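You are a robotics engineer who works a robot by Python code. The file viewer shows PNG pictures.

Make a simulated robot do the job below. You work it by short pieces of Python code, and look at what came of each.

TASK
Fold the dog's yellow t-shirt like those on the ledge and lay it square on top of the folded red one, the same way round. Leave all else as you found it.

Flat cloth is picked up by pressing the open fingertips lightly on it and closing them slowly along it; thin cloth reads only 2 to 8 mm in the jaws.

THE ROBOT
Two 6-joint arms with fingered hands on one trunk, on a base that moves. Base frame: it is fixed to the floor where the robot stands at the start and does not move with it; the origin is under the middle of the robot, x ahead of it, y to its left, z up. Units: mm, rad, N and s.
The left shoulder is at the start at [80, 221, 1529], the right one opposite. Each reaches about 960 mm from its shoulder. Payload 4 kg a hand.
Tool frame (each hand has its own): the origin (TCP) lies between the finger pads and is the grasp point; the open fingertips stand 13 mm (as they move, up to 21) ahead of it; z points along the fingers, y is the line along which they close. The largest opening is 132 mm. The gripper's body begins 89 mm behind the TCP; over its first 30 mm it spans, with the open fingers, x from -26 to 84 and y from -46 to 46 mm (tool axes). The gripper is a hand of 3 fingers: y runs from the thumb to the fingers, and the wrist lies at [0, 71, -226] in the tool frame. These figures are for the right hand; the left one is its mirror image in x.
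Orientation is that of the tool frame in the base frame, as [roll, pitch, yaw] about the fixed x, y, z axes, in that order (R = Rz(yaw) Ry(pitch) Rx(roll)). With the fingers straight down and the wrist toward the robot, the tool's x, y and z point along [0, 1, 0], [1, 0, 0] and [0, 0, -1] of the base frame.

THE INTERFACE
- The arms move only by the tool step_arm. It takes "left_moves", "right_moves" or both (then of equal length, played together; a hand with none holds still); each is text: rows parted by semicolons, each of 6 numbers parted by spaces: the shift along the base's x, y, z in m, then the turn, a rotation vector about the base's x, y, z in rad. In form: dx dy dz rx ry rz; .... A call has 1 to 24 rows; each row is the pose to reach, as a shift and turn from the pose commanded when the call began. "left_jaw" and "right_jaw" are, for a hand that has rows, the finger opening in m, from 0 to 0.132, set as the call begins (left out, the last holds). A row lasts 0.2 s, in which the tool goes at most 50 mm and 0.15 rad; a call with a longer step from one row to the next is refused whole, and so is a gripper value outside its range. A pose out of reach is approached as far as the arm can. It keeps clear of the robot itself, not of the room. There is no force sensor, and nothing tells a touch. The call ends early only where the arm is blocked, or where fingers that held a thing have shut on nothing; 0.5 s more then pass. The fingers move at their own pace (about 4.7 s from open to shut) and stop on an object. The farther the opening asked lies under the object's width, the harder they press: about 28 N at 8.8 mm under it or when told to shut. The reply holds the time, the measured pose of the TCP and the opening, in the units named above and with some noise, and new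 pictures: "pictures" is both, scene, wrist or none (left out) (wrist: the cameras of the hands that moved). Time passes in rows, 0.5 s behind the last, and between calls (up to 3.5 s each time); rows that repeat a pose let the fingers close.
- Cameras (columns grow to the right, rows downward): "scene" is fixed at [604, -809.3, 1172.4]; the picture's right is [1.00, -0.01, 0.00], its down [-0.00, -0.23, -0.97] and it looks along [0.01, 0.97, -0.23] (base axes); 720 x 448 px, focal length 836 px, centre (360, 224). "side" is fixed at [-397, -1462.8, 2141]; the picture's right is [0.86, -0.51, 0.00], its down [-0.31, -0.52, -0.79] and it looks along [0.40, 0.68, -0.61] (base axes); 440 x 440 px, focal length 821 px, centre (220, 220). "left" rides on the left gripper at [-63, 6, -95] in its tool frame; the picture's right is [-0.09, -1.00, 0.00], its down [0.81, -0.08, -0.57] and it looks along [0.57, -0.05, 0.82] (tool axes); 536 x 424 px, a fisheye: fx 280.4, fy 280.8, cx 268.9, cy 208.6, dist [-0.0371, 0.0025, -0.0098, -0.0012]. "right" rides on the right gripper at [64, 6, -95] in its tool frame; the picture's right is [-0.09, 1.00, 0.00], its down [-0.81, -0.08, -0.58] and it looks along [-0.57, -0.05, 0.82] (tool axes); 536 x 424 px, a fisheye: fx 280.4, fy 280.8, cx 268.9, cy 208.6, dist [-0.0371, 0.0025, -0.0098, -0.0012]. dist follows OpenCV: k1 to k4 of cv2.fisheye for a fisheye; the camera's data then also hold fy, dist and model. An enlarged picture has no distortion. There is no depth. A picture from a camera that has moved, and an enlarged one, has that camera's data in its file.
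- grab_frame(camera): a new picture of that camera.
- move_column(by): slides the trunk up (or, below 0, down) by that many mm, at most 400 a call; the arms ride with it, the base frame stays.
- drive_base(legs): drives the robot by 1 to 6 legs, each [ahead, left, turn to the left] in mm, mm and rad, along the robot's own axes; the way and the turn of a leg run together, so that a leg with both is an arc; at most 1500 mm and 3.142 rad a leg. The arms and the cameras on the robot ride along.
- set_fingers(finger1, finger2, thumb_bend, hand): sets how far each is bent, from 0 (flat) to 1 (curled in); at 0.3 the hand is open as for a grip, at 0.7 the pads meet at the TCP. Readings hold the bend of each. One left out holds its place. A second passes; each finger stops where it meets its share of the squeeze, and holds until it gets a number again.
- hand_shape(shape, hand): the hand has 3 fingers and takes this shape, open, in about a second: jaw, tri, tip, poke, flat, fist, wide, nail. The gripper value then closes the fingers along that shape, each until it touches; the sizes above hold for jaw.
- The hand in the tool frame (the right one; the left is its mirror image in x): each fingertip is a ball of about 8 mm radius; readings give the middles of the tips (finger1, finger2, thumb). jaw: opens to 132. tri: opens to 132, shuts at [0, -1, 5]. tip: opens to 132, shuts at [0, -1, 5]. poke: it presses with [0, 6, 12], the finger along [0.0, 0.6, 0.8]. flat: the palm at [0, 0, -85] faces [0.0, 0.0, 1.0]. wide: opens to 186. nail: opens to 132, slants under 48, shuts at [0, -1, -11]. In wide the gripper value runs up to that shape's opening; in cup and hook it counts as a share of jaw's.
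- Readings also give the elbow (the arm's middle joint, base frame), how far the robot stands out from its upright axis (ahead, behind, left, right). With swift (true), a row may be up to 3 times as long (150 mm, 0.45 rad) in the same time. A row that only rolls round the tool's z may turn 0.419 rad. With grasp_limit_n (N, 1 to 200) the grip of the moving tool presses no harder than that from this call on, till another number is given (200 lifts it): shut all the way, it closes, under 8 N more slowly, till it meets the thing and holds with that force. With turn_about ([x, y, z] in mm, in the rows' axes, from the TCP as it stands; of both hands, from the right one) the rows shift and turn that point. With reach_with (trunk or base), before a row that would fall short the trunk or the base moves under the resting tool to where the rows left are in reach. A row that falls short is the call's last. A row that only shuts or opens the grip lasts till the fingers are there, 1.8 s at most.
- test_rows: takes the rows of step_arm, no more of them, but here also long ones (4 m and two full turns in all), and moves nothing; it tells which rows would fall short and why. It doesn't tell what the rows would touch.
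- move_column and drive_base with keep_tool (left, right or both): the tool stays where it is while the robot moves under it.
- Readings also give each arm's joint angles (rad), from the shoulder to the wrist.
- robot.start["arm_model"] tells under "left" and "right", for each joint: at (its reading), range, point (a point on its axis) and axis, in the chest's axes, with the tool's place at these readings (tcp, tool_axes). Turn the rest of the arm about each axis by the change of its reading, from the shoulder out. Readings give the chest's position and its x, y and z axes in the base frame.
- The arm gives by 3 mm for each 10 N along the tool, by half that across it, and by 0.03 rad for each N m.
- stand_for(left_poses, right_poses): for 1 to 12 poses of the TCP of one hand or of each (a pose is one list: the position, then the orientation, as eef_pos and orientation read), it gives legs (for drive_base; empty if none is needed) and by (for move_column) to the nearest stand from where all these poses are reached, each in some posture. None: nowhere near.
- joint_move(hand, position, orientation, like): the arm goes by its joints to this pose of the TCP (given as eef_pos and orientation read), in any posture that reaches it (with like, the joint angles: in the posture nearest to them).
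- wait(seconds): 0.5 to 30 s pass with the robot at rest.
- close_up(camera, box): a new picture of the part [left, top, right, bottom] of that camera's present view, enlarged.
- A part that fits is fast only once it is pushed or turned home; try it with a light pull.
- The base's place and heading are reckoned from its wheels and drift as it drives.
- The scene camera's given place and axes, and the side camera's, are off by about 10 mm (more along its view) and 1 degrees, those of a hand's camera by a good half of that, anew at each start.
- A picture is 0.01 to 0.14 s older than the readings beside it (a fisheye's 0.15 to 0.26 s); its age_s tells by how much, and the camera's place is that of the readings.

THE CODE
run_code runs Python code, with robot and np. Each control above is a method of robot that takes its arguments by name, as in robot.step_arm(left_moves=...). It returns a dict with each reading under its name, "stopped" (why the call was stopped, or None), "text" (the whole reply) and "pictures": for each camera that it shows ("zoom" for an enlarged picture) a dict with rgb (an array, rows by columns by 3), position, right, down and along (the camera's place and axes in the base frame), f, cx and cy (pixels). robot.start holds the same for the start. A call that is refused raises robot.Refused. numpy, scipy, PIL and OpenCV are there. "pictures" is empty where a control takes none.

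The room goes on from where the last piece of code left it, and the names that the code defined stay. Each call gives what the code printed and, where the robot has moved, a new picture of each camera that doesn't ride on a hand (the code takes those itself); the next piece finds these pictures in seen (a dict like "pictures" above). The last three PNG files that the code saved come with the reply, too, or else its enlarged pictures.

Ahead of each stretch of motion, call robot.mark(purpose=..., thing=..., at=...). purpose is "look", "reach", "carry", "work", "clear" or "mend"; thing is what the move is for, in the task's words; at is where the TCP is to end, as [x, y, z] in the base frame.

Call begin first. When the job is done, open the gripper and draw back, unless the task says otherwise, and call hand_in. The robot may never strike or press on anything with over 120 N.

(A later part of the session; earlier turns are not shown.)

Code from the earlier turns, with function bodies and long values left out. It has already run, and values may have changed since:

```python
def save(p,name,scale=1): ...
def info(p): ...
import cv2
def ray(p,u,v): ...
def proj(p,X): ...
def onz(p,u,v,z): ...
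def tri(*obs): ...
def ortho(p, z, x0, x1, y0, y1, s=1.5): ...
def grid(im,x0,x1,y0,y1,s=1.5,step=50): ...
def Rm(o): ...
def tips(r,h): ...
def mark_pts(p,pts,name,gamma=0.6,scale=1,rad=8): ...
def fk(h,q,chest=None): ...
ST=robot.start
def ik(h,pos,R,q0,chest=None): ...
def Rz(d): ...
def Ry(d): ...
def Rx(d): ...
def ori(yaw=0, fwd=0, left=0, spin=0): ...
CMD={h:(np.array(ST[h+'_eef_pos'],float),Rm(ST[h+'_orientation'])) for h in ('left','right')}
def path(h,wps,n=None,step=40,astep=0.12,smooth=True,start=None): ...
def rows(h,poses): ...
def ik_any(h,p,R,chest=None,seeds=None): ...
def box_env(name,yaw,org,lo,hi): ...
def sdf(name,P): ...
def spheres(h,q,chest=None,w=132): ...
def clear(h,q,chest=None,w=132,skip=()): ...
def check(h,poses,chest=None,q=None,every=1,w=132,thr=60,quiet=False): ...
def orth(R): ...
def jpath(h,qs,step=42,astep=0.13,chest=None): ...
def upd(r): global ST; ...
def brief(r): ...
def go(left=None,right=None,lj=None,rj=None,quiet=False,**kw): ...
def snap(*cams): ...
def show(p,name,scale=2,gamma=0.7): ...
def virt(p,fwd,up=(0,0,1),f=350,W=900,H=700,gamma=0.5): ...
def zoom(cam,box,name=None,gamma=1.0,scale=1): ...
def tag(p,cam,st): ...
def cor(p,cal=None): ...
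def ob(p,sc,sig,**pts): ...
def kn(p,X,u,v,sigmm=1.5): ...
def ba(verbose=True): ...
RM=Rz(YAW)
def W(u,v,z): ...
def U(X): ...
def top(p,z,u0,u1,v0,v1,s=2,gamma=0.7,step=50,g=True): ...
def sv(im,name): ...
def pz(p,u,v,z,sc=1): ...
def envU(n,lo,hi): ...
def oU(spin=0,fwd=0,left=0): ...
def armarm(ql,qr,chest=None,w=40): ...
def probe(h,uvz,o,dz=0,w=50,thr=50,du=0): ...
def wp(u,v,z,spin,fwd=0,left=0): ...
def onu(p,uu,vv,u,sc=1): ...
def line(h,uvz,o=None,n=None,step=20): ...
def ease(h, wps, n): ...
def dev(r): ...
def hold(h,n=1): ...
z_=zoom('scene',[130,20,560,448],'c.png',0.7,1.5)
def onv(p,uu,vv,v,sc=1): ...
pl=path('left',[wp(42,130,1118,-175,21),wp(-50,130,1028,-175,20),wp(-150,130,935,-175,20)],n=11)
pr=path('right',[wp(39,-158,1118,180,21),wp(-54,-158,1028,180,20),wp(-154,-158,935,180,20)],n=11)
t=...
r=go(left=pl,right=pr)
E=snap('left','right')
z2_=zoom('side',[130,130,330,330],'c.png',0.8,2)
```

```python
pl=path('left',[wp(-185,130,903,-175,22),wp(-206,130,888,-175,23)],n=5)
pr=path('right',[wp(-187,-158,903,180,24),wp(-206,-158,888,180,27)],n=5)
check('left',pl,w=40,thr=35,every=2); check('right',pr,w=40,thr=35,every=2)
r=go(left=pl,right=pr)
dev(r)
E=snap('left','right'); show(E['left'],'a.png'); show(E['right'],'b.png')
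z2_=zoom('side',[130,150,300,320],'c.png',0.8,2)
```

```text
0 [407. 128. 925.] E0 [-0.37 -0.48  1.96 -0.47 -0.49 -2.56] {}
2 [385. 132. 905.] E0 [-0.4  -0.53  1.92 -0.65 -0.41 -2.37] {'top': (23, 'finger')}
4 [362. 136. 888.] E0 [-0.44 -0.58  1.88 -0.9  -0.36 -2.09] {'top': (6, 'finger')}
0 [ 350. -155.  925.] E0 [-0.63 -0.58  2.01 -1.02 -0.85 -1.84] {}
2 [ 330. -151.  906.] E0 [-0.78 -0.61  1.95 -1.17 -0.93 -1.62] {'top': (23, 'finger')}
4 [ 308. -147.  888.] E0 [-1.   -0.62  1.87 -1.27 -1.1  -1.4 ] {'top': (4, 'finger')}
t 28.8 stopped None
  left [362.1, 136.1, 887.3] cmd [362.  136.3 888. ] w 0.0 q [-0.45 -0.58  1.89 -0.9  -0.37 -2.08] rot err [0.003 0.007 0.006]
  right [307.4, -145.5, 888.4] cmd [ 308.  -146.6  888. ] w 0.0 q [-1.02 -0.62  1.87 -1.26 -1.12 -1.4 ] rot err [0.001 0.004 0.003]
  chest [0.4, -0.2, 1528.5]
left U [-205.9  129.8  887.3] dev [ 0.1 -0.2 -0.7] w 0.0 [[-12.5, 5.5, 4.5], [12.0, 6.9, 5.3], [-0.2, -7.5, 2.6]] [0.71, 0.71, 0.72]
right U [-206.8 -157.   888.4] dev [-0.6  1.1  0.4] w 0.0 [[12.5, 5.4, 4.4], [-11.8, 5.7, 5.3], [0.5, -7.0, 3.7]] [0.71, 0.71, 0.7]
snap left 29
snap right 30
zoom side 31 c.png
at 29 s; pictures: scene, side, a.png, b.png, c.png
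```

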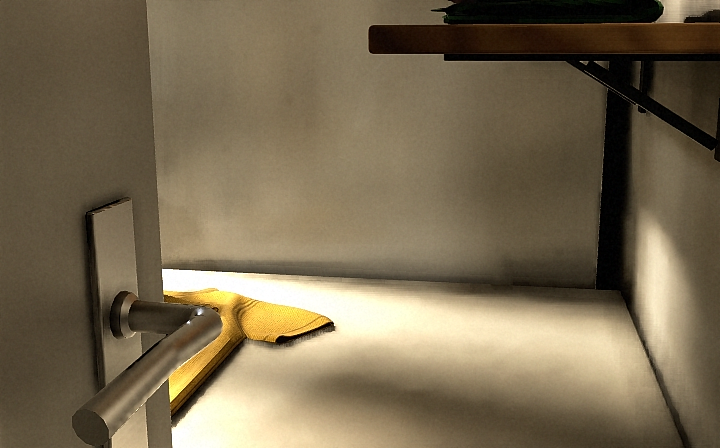

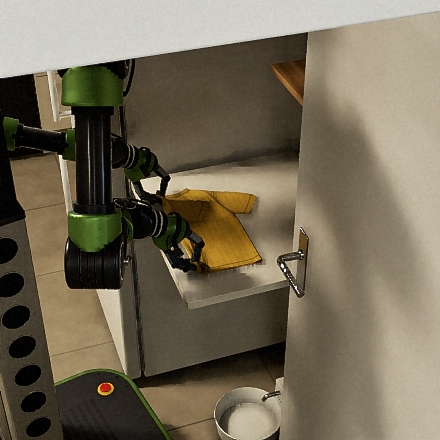

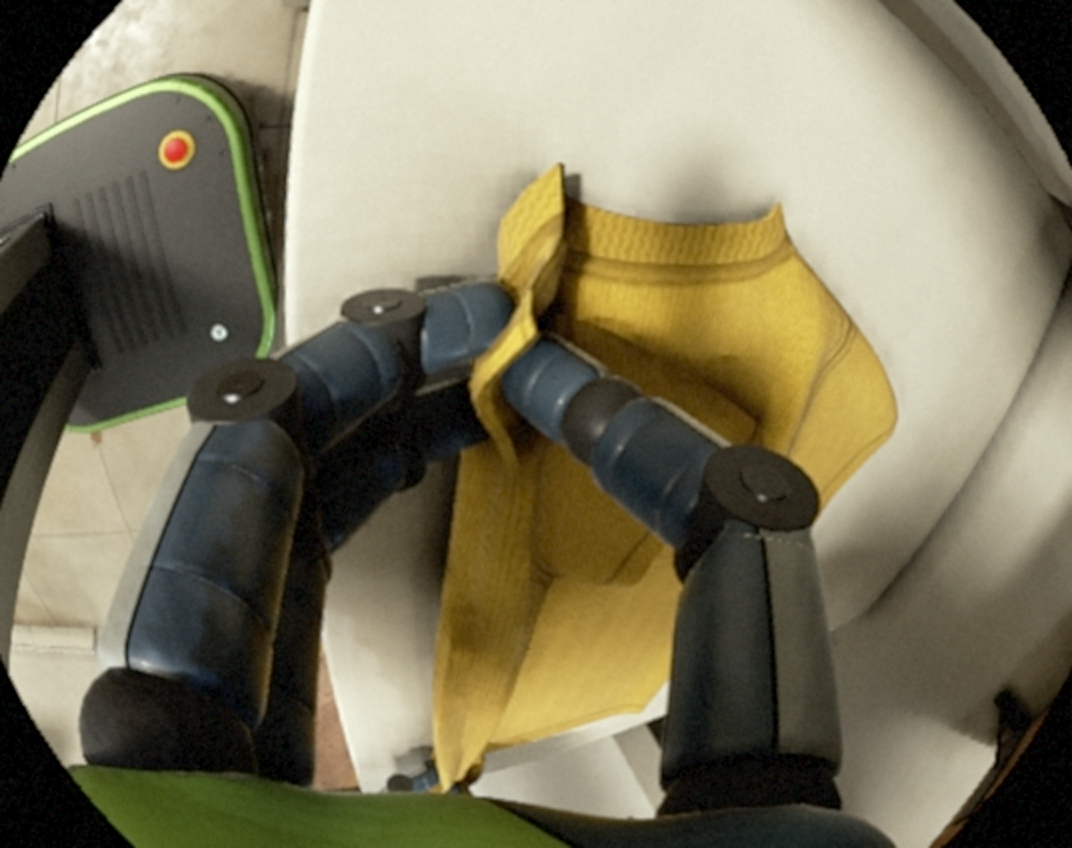

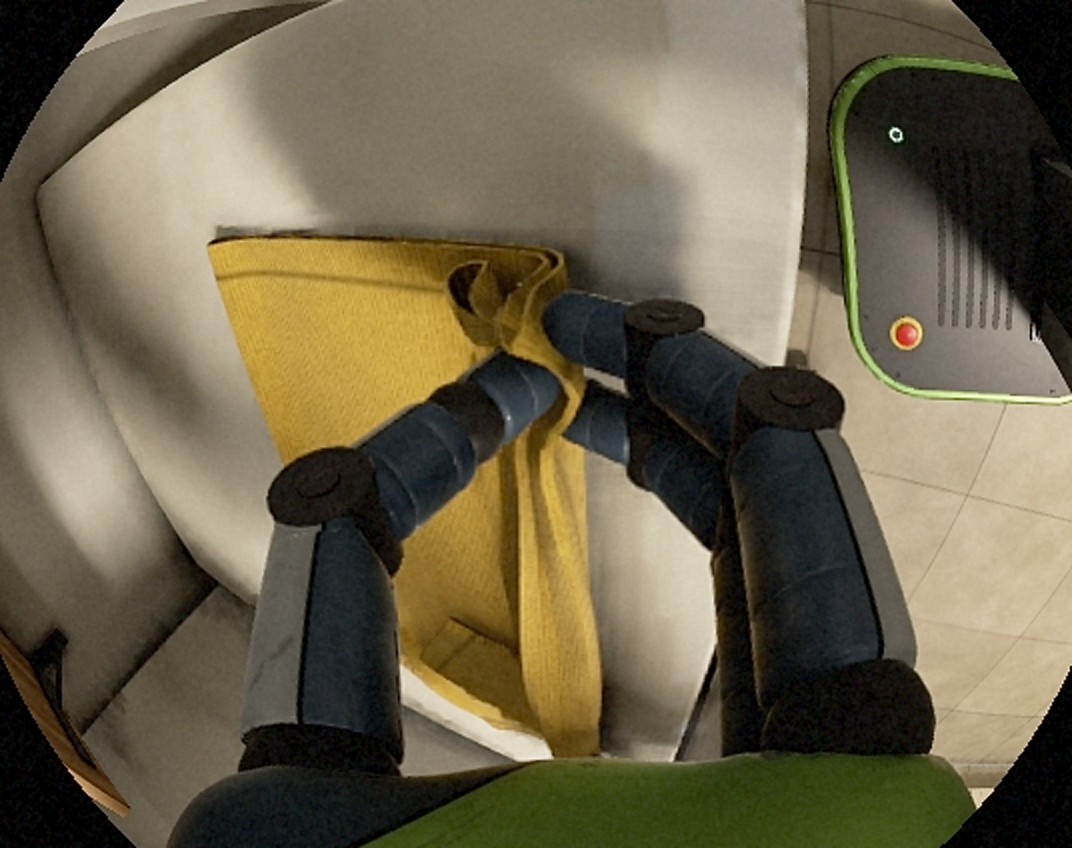

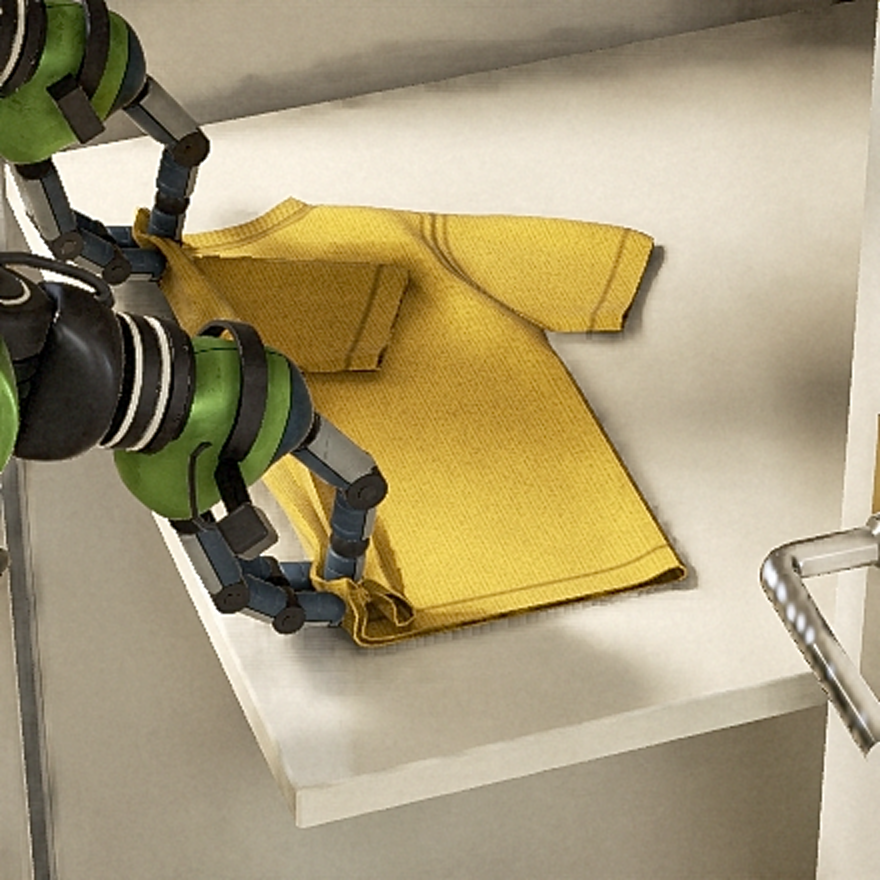

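```python
pl=path('left',[wp(-212,130,888,-175,23),wp(-236,130,889,-175,19)],n=7)+path('left',[wp(-232,130,915,-175,14),wp(-205,128,965,-175,8)],n=4,start=wp(-236,130,889,-175,19))
pr=path('right',[wp(-212,-158,888,180,26),wp(-236,-158,889,180,20)],n=7)+path('right',[wp(-232,-158,915,180,14),wp(-205,-158,965,180,8)],n=4,start=wp(-236,-158,889,180,20))
check('left',pl,w=40,thr=15,every=2); check('right',pr,w=40,thr=15,every=2)
t=robot.test_rows(left_moves=rows('left',pl),right_moves=rows('right',pr))['text'];print(t)
assert 'every row is in reach' in t
robot.mark(purpose='clear',thing="yellow t-shirt, first fold",at=W(-205,128,965).tolist())
r=go(left=pl,right=pr,lj=46,rj=46)
dev(r)
E=snap('left','right'); show(E['left'],'a.png'); show(E['right'],'b.png')
z2_=zoom('side',[130,150,300,320],'c.png',0.8,2)
```

```text
0 [358. 137. 888.] E0 [-0.45 -0.59  1.89 -0.92 -0.36 -2.07] {'top': (6, 'finger')}
2 [349. 139. 888.] E0 [-0.46 -0.6   1.91 -0.88 -0.38 -2.1 ] {'top': (6, 'finger')}
4 [341. 140. 888.] E0 [-0.46 -0.62  1.92 -0.83 -0.4  -2.15] {'top': (7, 'finger')}
6 [333. 142. 889.] E0 [-0.47 -0.63  1.94 -0.78 -0.43 -2.19] {'top': (8, 'finger')}
8 [340. 140. 927.] E0 [-0.42 -0.59  2.09 -0.41 -0.64 -2.6 ] {}
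10 [363. 134. 965.] E0 [-0.38 -0.5   2.17 -0.26 -0.87 -2.77] {}
0 [ 302. -146.  888.] E0 [-1.02 -0.63  1.88 -1.25 -1.12 -1.41] {'top': (5, 'finger')}
2 [ 293. -144.  888.] E0 [-1.04 -0.64  1.9  -1.2  -1.14 -1.43] {'top': (6, 'finger')}
4 [ 285. -142.  888.] E0 [-1.06 -0.64  1.92 -1.15 -1.16 -1.45] {'top': (7, 'finger')}
6 [ 279. -141.  889.] E0 [-1.06 -0.65  1.94 -1.11 -1.16 -1.48] {'top': (8, 'finger')}
8 [ 285. -142.  924.] E0 [-0.84 -0.66  2.1  -0.89 -1.06 -1.82] {}
10 [ 309. -147.  965.] E0 [-0.61 -0.61  2.23 -0.65 -1.07 -2.18] {}
every row is in reach
left fingertips at the last pose, as now bent (base frame): [[359.0, 146.0, 958.0], [355.0, 122.0, 958.0], [370.0, 133.0, 962.0]]
right fingertips at the last pose, as now bent (base frame): [[301.0, -157.0, 960.0], [306.0, -133.0, 960.0], [316.0, -148.0, 963.0]]
t 31.8 stopped None
  left [362.7, 134.1, 964.7] cmd [362.6 134.1 965. ] w 45.9 q [-0.39 -0.5   2.18 -0.27 -0.88 -2.76] rot err [0.004 0.006 0.002]
  right [308.2, -146.1, 965.7] cmd [ 309.  -146.8  965. ] w 46.8 q [-0.63 -0.61  2.24 -0.66 -1.08 -2.17] rot err [ 0.005  0.001 -0.001]
  chest [1.0, -0.1, 1528.5]
left U [-204.9  128.   964.7] dev [ 0.1 -0.  -0.3] w 45.9 [[-12.1, 31.4, 5.5], [11.7, 30.7, 4.9], [0.1, -31.4, 4.0]] [0.56, 0.56, 0.56]
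right U [-205.9 -157.5  965.7] dev [-0.8  0.7  0.7] w 46.8 [[12.2, 30.7, 4.8], [-11.9, 30.9, 4.8], [0.3, -32.3, 3.9]] [0.56, 0.56, 0.56]
snap left 32
snap right 33
zoom side 34 c.png
at 32 s; pictures: scene, side, a.png, b.png, c.png
```

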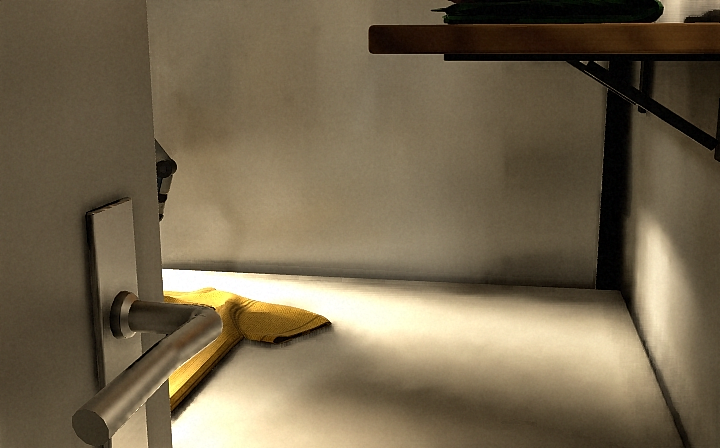

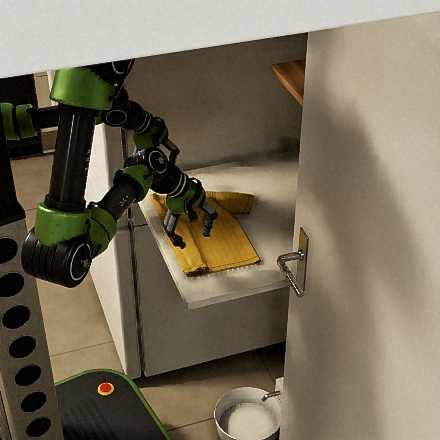

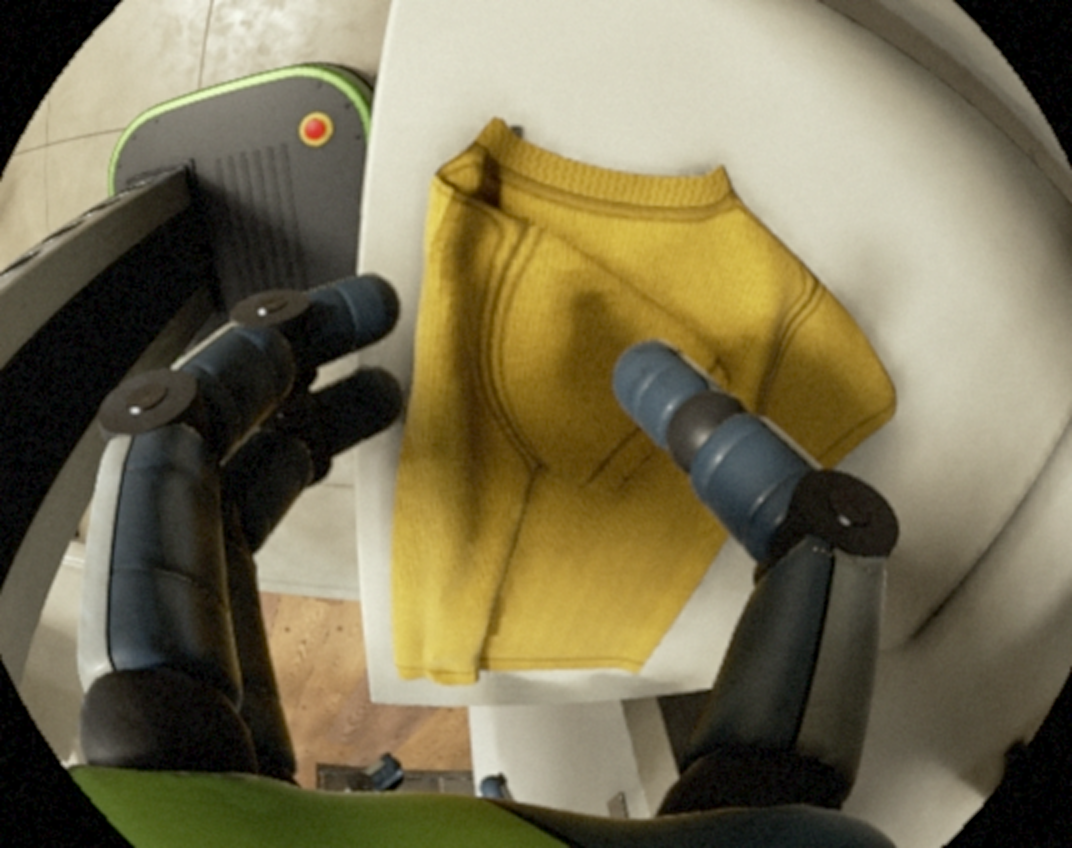

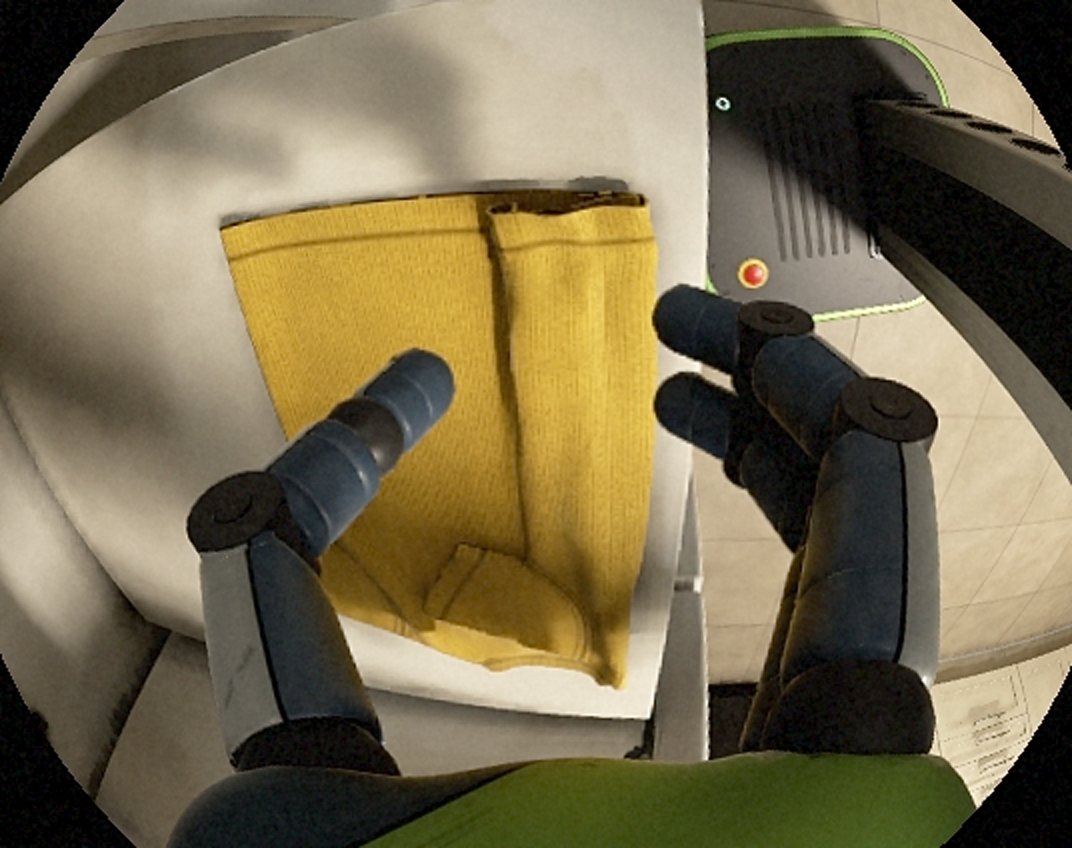

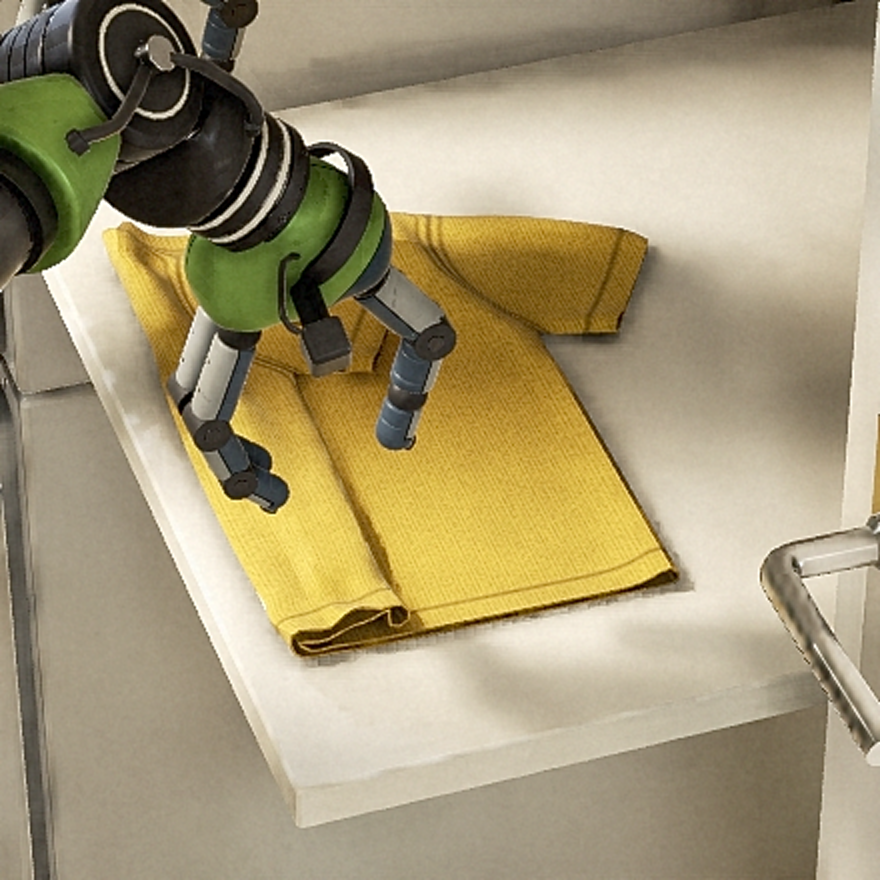

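```python
E1=E; zE1=z2_
sv(np.hstack([top(E['left'],867,-280,80,-220,220,2,step=20),top(E['right'],867,-280,80,-220,220,2,step=20)]),'a.png')
sv(top(z2_,865,-280,80,-220,220,2,step=20),'b.png')
def t3(*o): 
    X,e=tri(*[(cor(p),(u+.5)/s-.5,(v+.5)/s-.5) for p,u,v,s in o]); return U(X).round(1),e
L,R_=E['left'],E['right']
print('hemB',t3((L,640,672,2),(R_,220,229,2),(z2_,677,571,2)))
print('slvtipB',t3((L,896,405,2),(z2_,648,238,2)),pz(z2_,648,238,865,2),'low',pz(z2_,617,328,866,2),'pit',pz(z2_,540,333,864,2))
print('flapA hem corner',t3((L,478,682,2),(R_,490,212,2),(z2_,403,608,2)))
print('foldA hem',t3((L,399,672,2),(R_,650,203,2),(z2_,290,640,2)))
print('pitA',t3((L,540,466,2),(R_,526,562,2),(z2_,297,375,2)))
print('shoulderA',t3((L,434,180,2),(z2_,105,233,2)))
print('neck',t3((L,722,166,2),(R_,490,670,2)),pz(L,722,166,863,2),pz(L,497,118,868,2))
```

```text
hemB (array([ -45.5, -186.3,  872.4]), [1.1, 1.4, 0.8])
slvtipB (array([ 44.3,  73.5, 864.8]), [1.1, 1.1]) [ 45.3  74.5 865. ] low [  1.    6.1 866. ] pit [-35.9  17.8 864. ]
flapA hem corner (array([-175.2, -176.1,  879.4]), [0.6, 1.8, 1.3])
foldA hem (array([-230.7, -174.7,  873.7]), [1.4, 0.9, 0.6])
pitA (array([-163.7,   21.9,  869.1]), [1.7, 2.0, 1.3])
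shoulderA (array([-224.8,  150.2,  882.8]), [0.9, 0.9])
neck (array([-117.5,  171.3,  865.3]), [2.4, 2.4]) [-119.   171.2  863. ] [-207.6  172.3  868. ]
at 32 s; pictures: a.png, b.png
```

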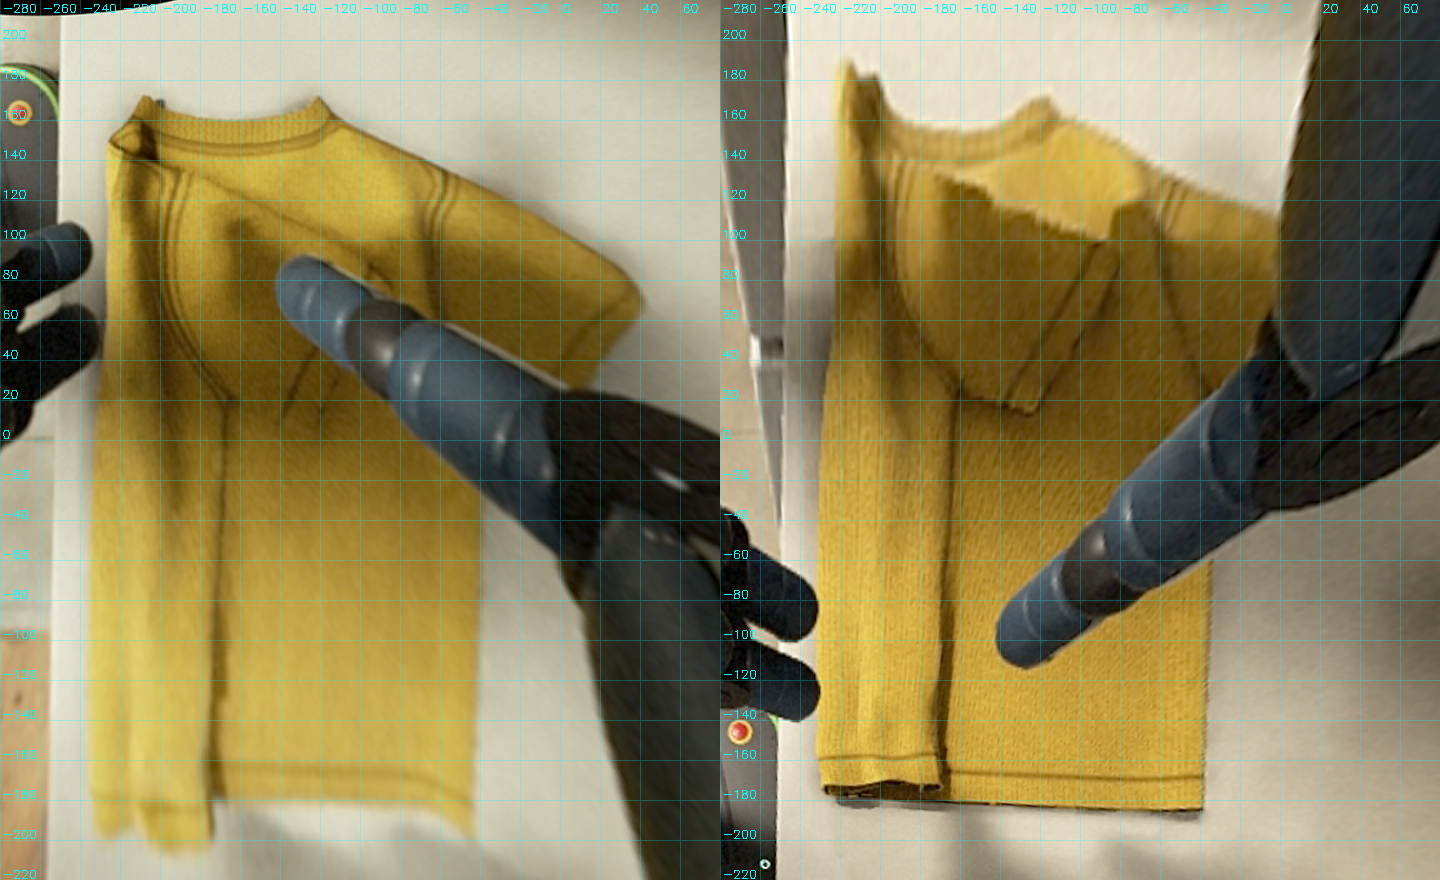

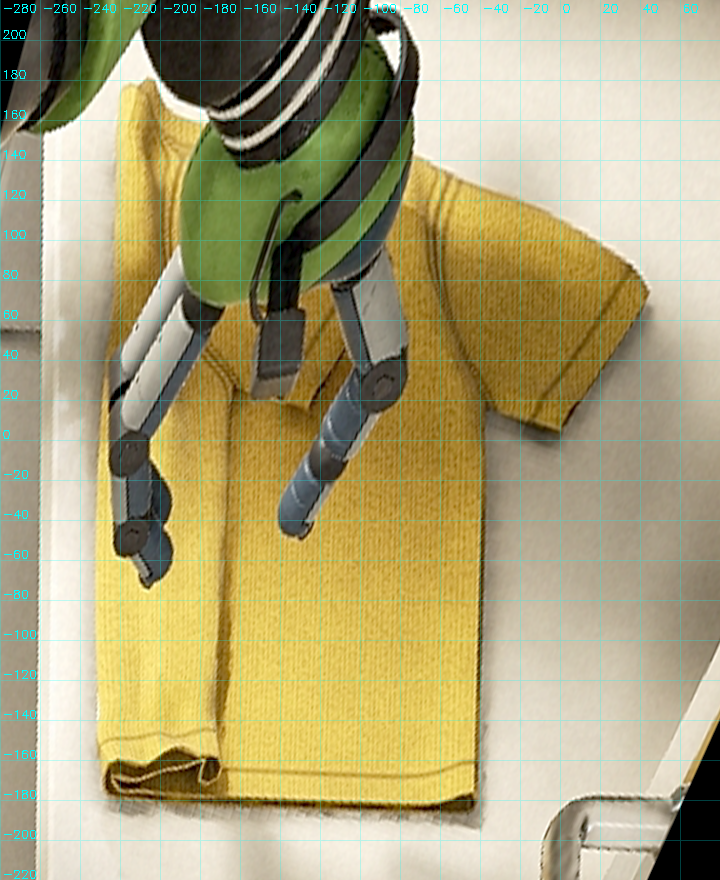

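```python
pl=path('left',[wp(-80,90,955,-176,2),wp(15,60,920,-177,-5),wp(23,57,900,-177,-6)],n=9)
pr=path('right',[wp(-120,-162,950,180,2),wp(-58,-165,918,180,-5),wp(-53,-165,900,180,-6)],n=9)
QL=check('left',pl,w=30,thr=45,every=4); QR=check('right',pr,w=30,thr=45,every=4); print(min(armarm(a,b)[0] for a,b in zip(QL,QR)))
robot.mark(purpose='reach',thing="yellow t-shirt, other sleeve's cuff and hem corner",at=W(23,57,874).tolist())
r=go(left=pl,right=pr,lj=30,rj=24)
dev(r)
F=snap('left','right','scene'); show(F['left'],'a.png'); show(F['right'],'b.png')
def tipmarks(im,h,u0,v1,s):
    for X in tips(ST,h):
        x=U(X); cv2.circle(im,(int((x[0]-u0)*s),int((v1-x[1])*s)),int(8*s),(255,0,0),1)
    return im
sv(np.hstack([tipmarks(top(F['left'],865,-130,110,-40,200,3,step=20),'left',-130,200,3),tipmarks(top(F['right'],865,-250,10,-220,20,3,step=20),'right',-250,20,3)]),'c.png')
```

```text
0 [389. 121. 964.] E0 [-0.39 -0.4   2.11 -0.25 -0.94 -2.79] {}
4 [489.  67. 953.] E0 [-0.41 -0.04  1.79 -0.21 -1.06 -2.82] {}
8 [573.  22. 900.] E0 [-0.41  0.31  1.22 -0.19 -0.97 -2.81] {'top': (26, 'finger')}
0 [ 328. -151.  964.] E0 [-0.51 -0.56  2.21 -0.57 -1.05 -2.31] {}
4 [ 402. -169.  947.] E0 [-0.25 -0.33  2.04 -0.32 -1.07 -2.64] {}
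8 [ 457. -182.  900.] E0 [-0.14 -0.12  1.74 -0.21 -1.06 -2.76] {'top': (26, 'finger'), 'door': (44, 'cam')}
107
t 34.2 stopped None
  left [573.5, 21.0, 899.3] cmd [573.3  21.7 900. ] w 29.4 q [-0.41  0.3   1.24 -0.19 -0.98 -2.81] rot err [0.    0.005 0.001]
  right [455.8, -181.6, 900.7] cmd [ 457.  -182.1  900. ] w 23.1 q [-0.15 -0.13  1.76 -0.21 -1.07 -2.76] rot err [-0.001  0.005  0.   ]
  chest [3.1, -0.7, 1528.5]
left U [ 23.4  56.4 899.3] dev [ 0.2 -0.7 -0.7] w 29.4 [[-11.9, 22.4, 5.9], [12.3, 22.6, 4.3], [0.4, -24.1, 4.2]] [0.61, 0.61, 0.61]
right U [ -54.3 -164.7  900.7] dev [-1.2  0.5  0.7] w 23.1 [[12.4, 19.9, 4.8], [-11.6, 20.2, 5.2], [0.4, -20.5, 4.6]] [0.63, 0.63, 0.63]
snap left 35
snap right 36
snap scene 37
at 34 s; pictures: scene, side, a.png, b.png, c.png
```

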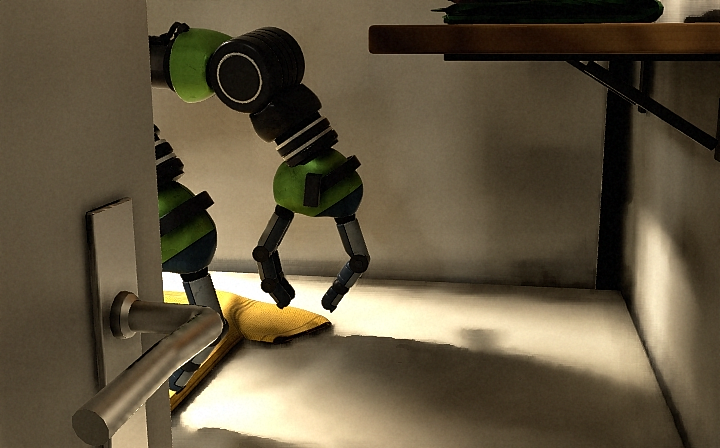

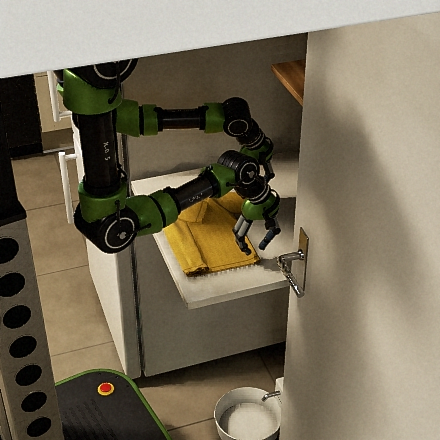

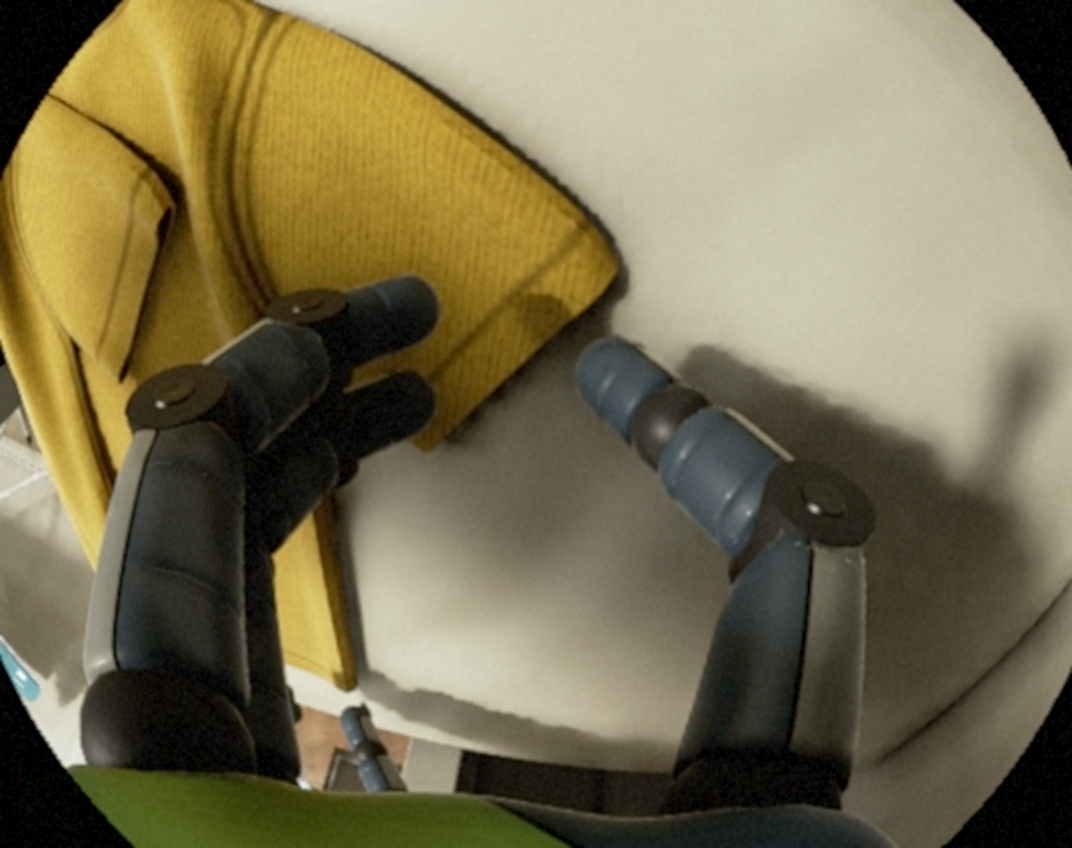

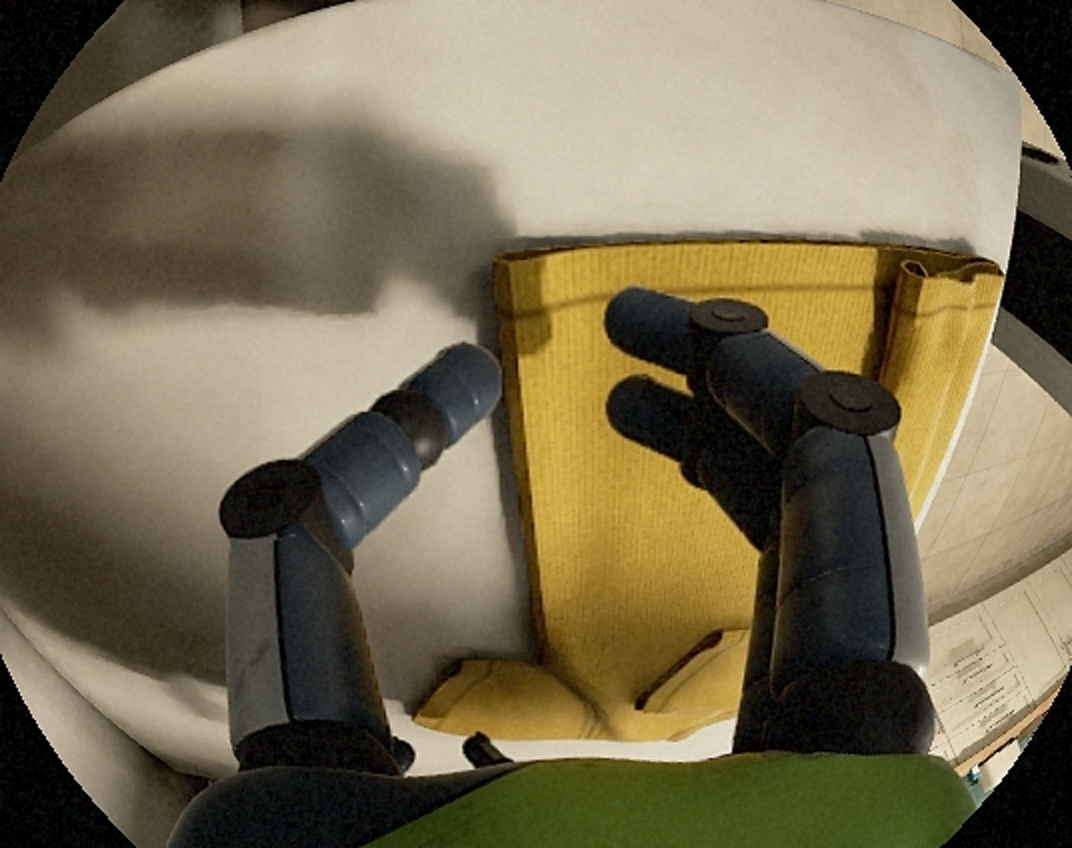

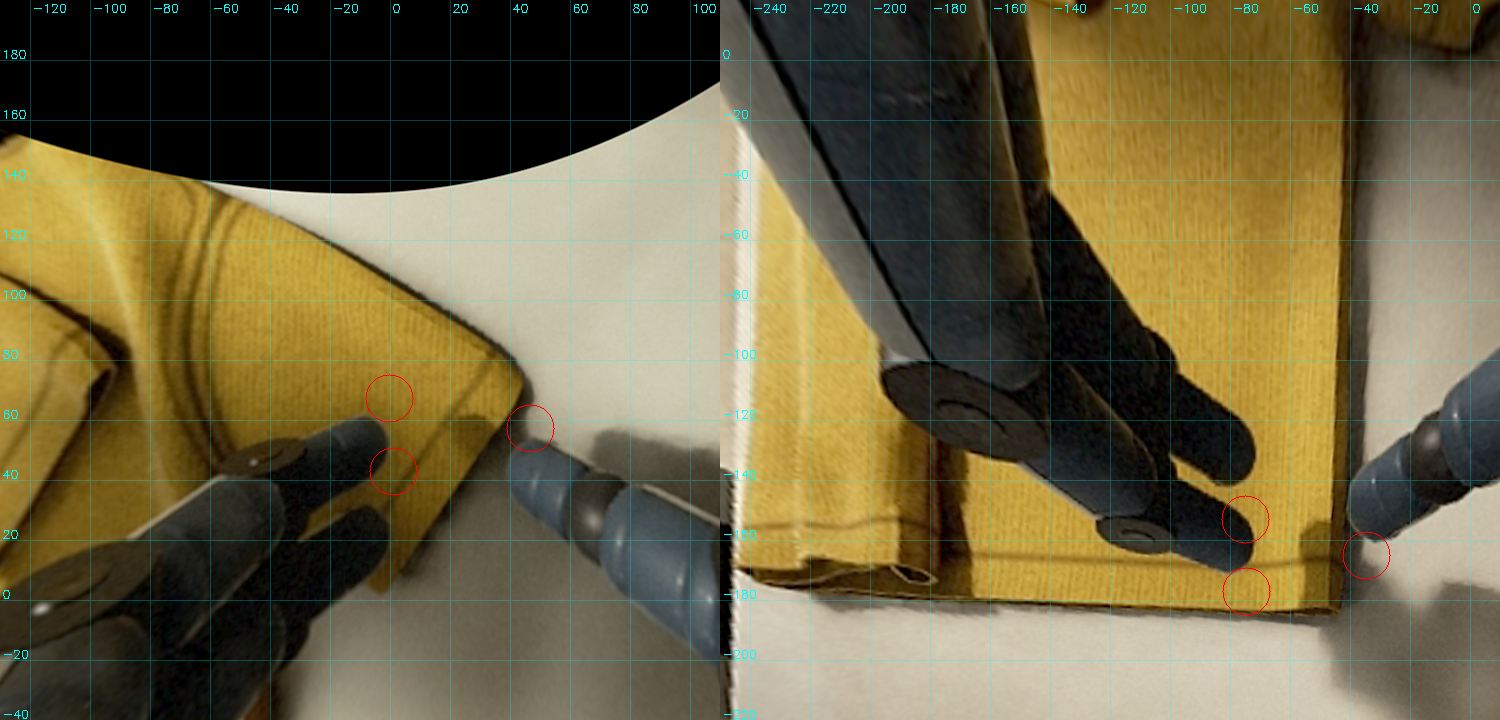

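```python
r=go(left=ease('left',[wp(24,56,873,-177,-6)],4),right=ease('right',[wp(-52.5,-162,872.5,180,-6)],4),quiet=True)
dev(r)
dz=[r[h+'_eef_pos'][2]-CMD[h][0][2] for h in('left','right')]
z_=zoom('scene',[230,260,390,360],'a.png',0.7,1.5)
if min(dz)>0.6 and max(dz)<5:
    robot.mark(purpose='work',thing="pinch the yellow t-shirt's cuff and hem corner",at=W(24,56,873).tolist())
    r=go(left=hold('left',2),right=hold('right',2),lj=0,rj=0,quiet=True); dev(r)
    G=snap('left','right')
    zl=zoom('left',[190,90,350,250]); zr=zoom('right',[190,90,350,250])
    sv(np.hstack([mark_pts(zl,[],None,0.6),mark_pts(zr,[],None,0.6)]),'b.png')
    z2_=zoom('side',[130,150,300,320],'c.png',0.8,2)
```

```text
left U [ 26.4  55.7 876.2] dev [ 2.3 -0.7  3.2] w 29.4 [[-11.9, 22.4, 5.9], [12.3, 22.6, 4.3], [-0.5, -22.3, 2.3]] [0.61, 0.61, 0.61]
right U [ -52.6 -161.4  875.6] dev [0.  0.6 3.1] w 24.6 [[12.4, 19.9, 4.8], [-11.6, 20.2, 5.2], [-0.1, -19.6, 3.1]] [0.63, 0.63, 0.62]
zoom scene 38 a.png
left U [ 25.1  54.8 874.7] dev [ 0.8 -1.4  1.7] w 0.0 [[-12.3, -0.1, 3.9], [12.1, 0.3, 3.4], [0.0, 0.4, 1.4]] [0.73, 0.73, 0.7]
right U [ -53.2 -160.9  875.5] dev [-0.5  1.2  3. ] w 0.0 [[11.0, 3.4, 4.9], [-12.3, 1.8, 5.2], [-0.3, -5.7, 3.1]] [0.72, 0.72, 0.7]
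snap left 39
snap right 40
zoom left 41 None
zoom right 42 None
zoom side 43 c.png
at 38 s; pictures: scene, side, a.png, b.png, c.png
```

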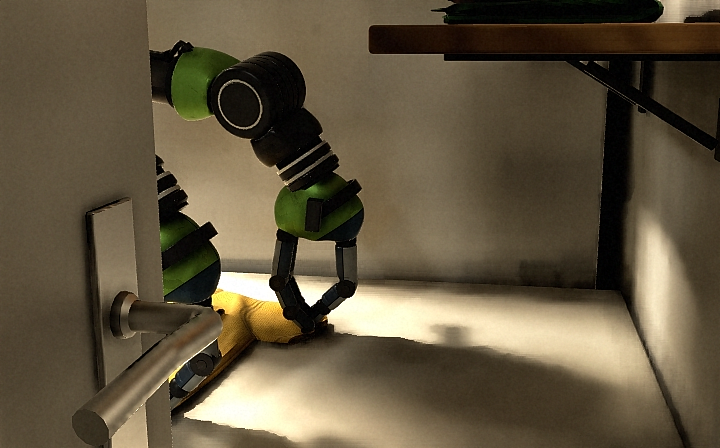

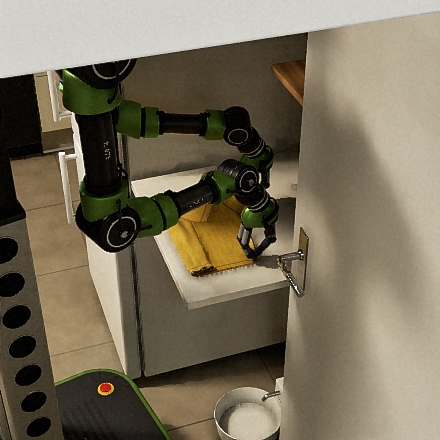

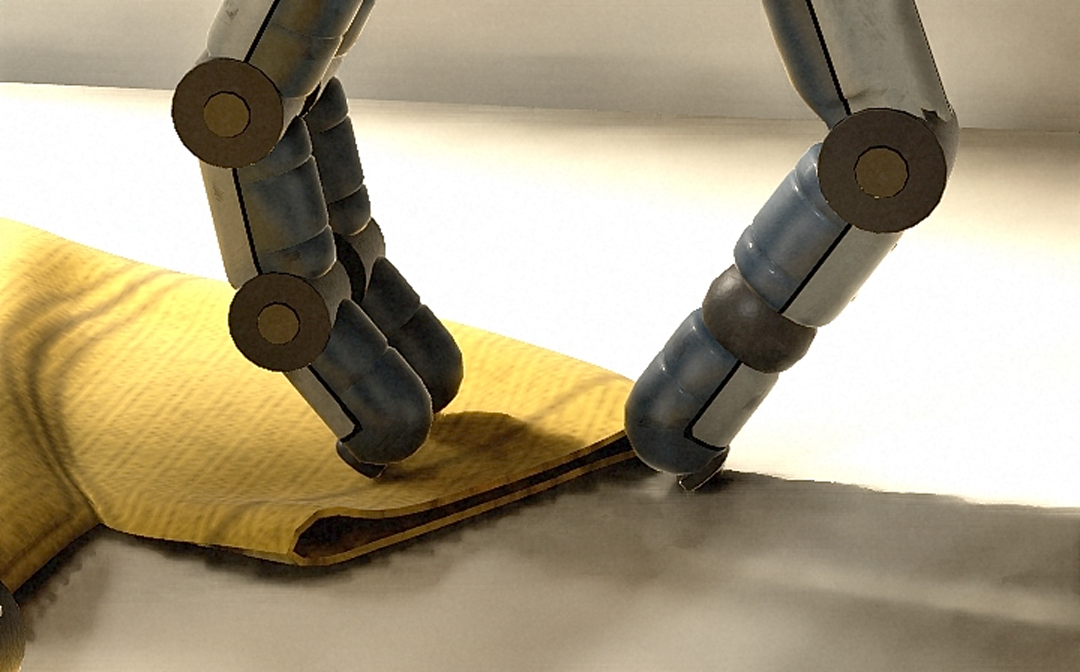

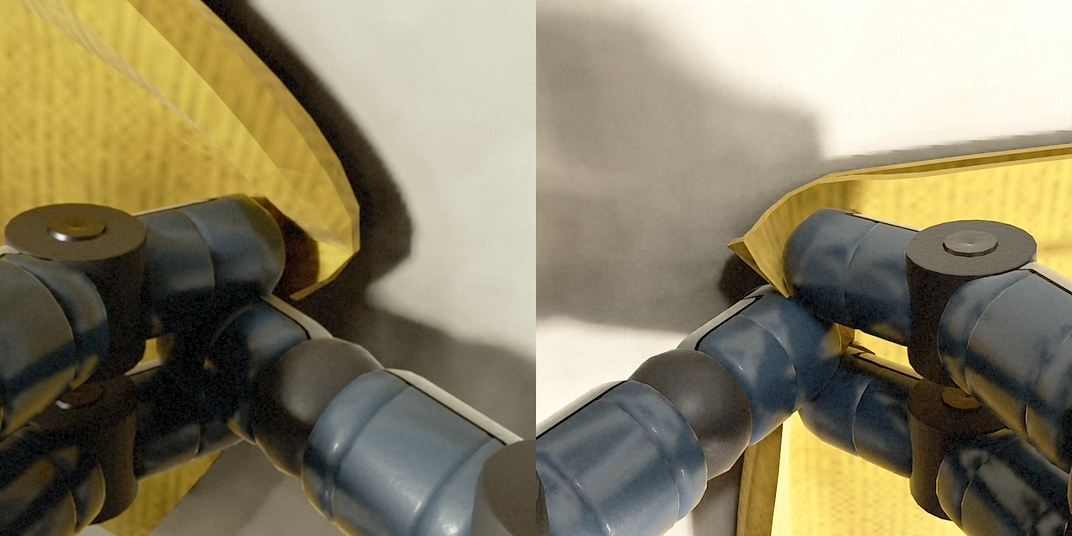

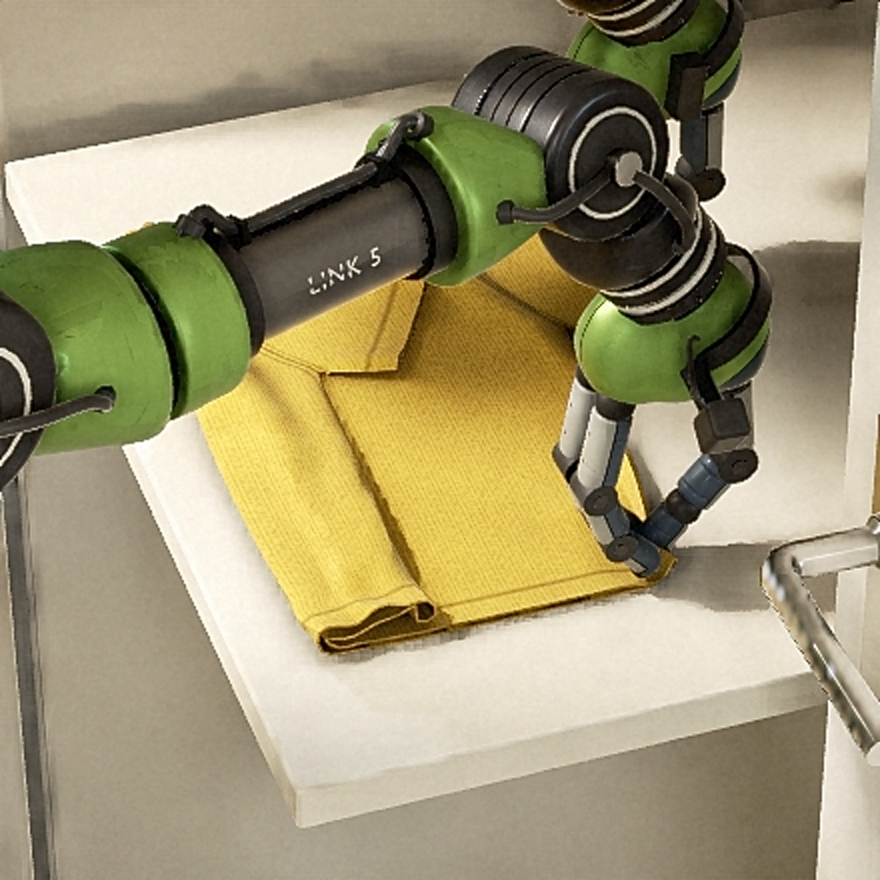

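```python
print('foldA hem',pz(z2_,315,640,873,2),'pitA',pz(z2_,323,375,869,2))
robot.mark(purpose='work',thing="fold the yellow t-shirt's second side over",at=W(-187,56,893).tolist())
pl=path('left',[wp(20,56,895,-177,-5),wp(0,56,930,-177,0),wp(-40,57,958,-177,5)],n=6)
pr=path('right',[wp(-53,-162,884,180,-4),wp(-59,-162,896,180,0),wp(-70,-162,903,180,5)],n=6)
r=go(left=pl,right=pr,quiet=True); dev(r)
G=snap('left','right'); show(G['left'],'a.png'); show(G['right'],'b.png')
z_=zoom('scene',[150,200,390,430],'c.png',0.7,1.5)
```

```text
foldA hem [-219.2 -177.3  873. ] pitA [-151.4   15.6  869. ]
left U [-39.3  56.7 957.3] dev [ 0.6 -0.4 -0.7] w 0.0 [[-12.4, 2.1, 4.0], [11.9, 3.3, 3.7], [0.5, -2.7, 1.7]] [0.72, 0.72, 0.72]
right U [ -70.9 -161.6  903.7] dev [-0.8  0.5  0.7] w 0.0 [[12.0, 3.2, 6.5], [-12.3, 1.8, 5.2], [-0.3, -5.7, 3.1]] [0.72, 0.72, 0.71]
snap left 44
snap right 45
zoom scene 46 c.png
at 40 s; pictures: scene, side, a.png, b.png, c.png
```

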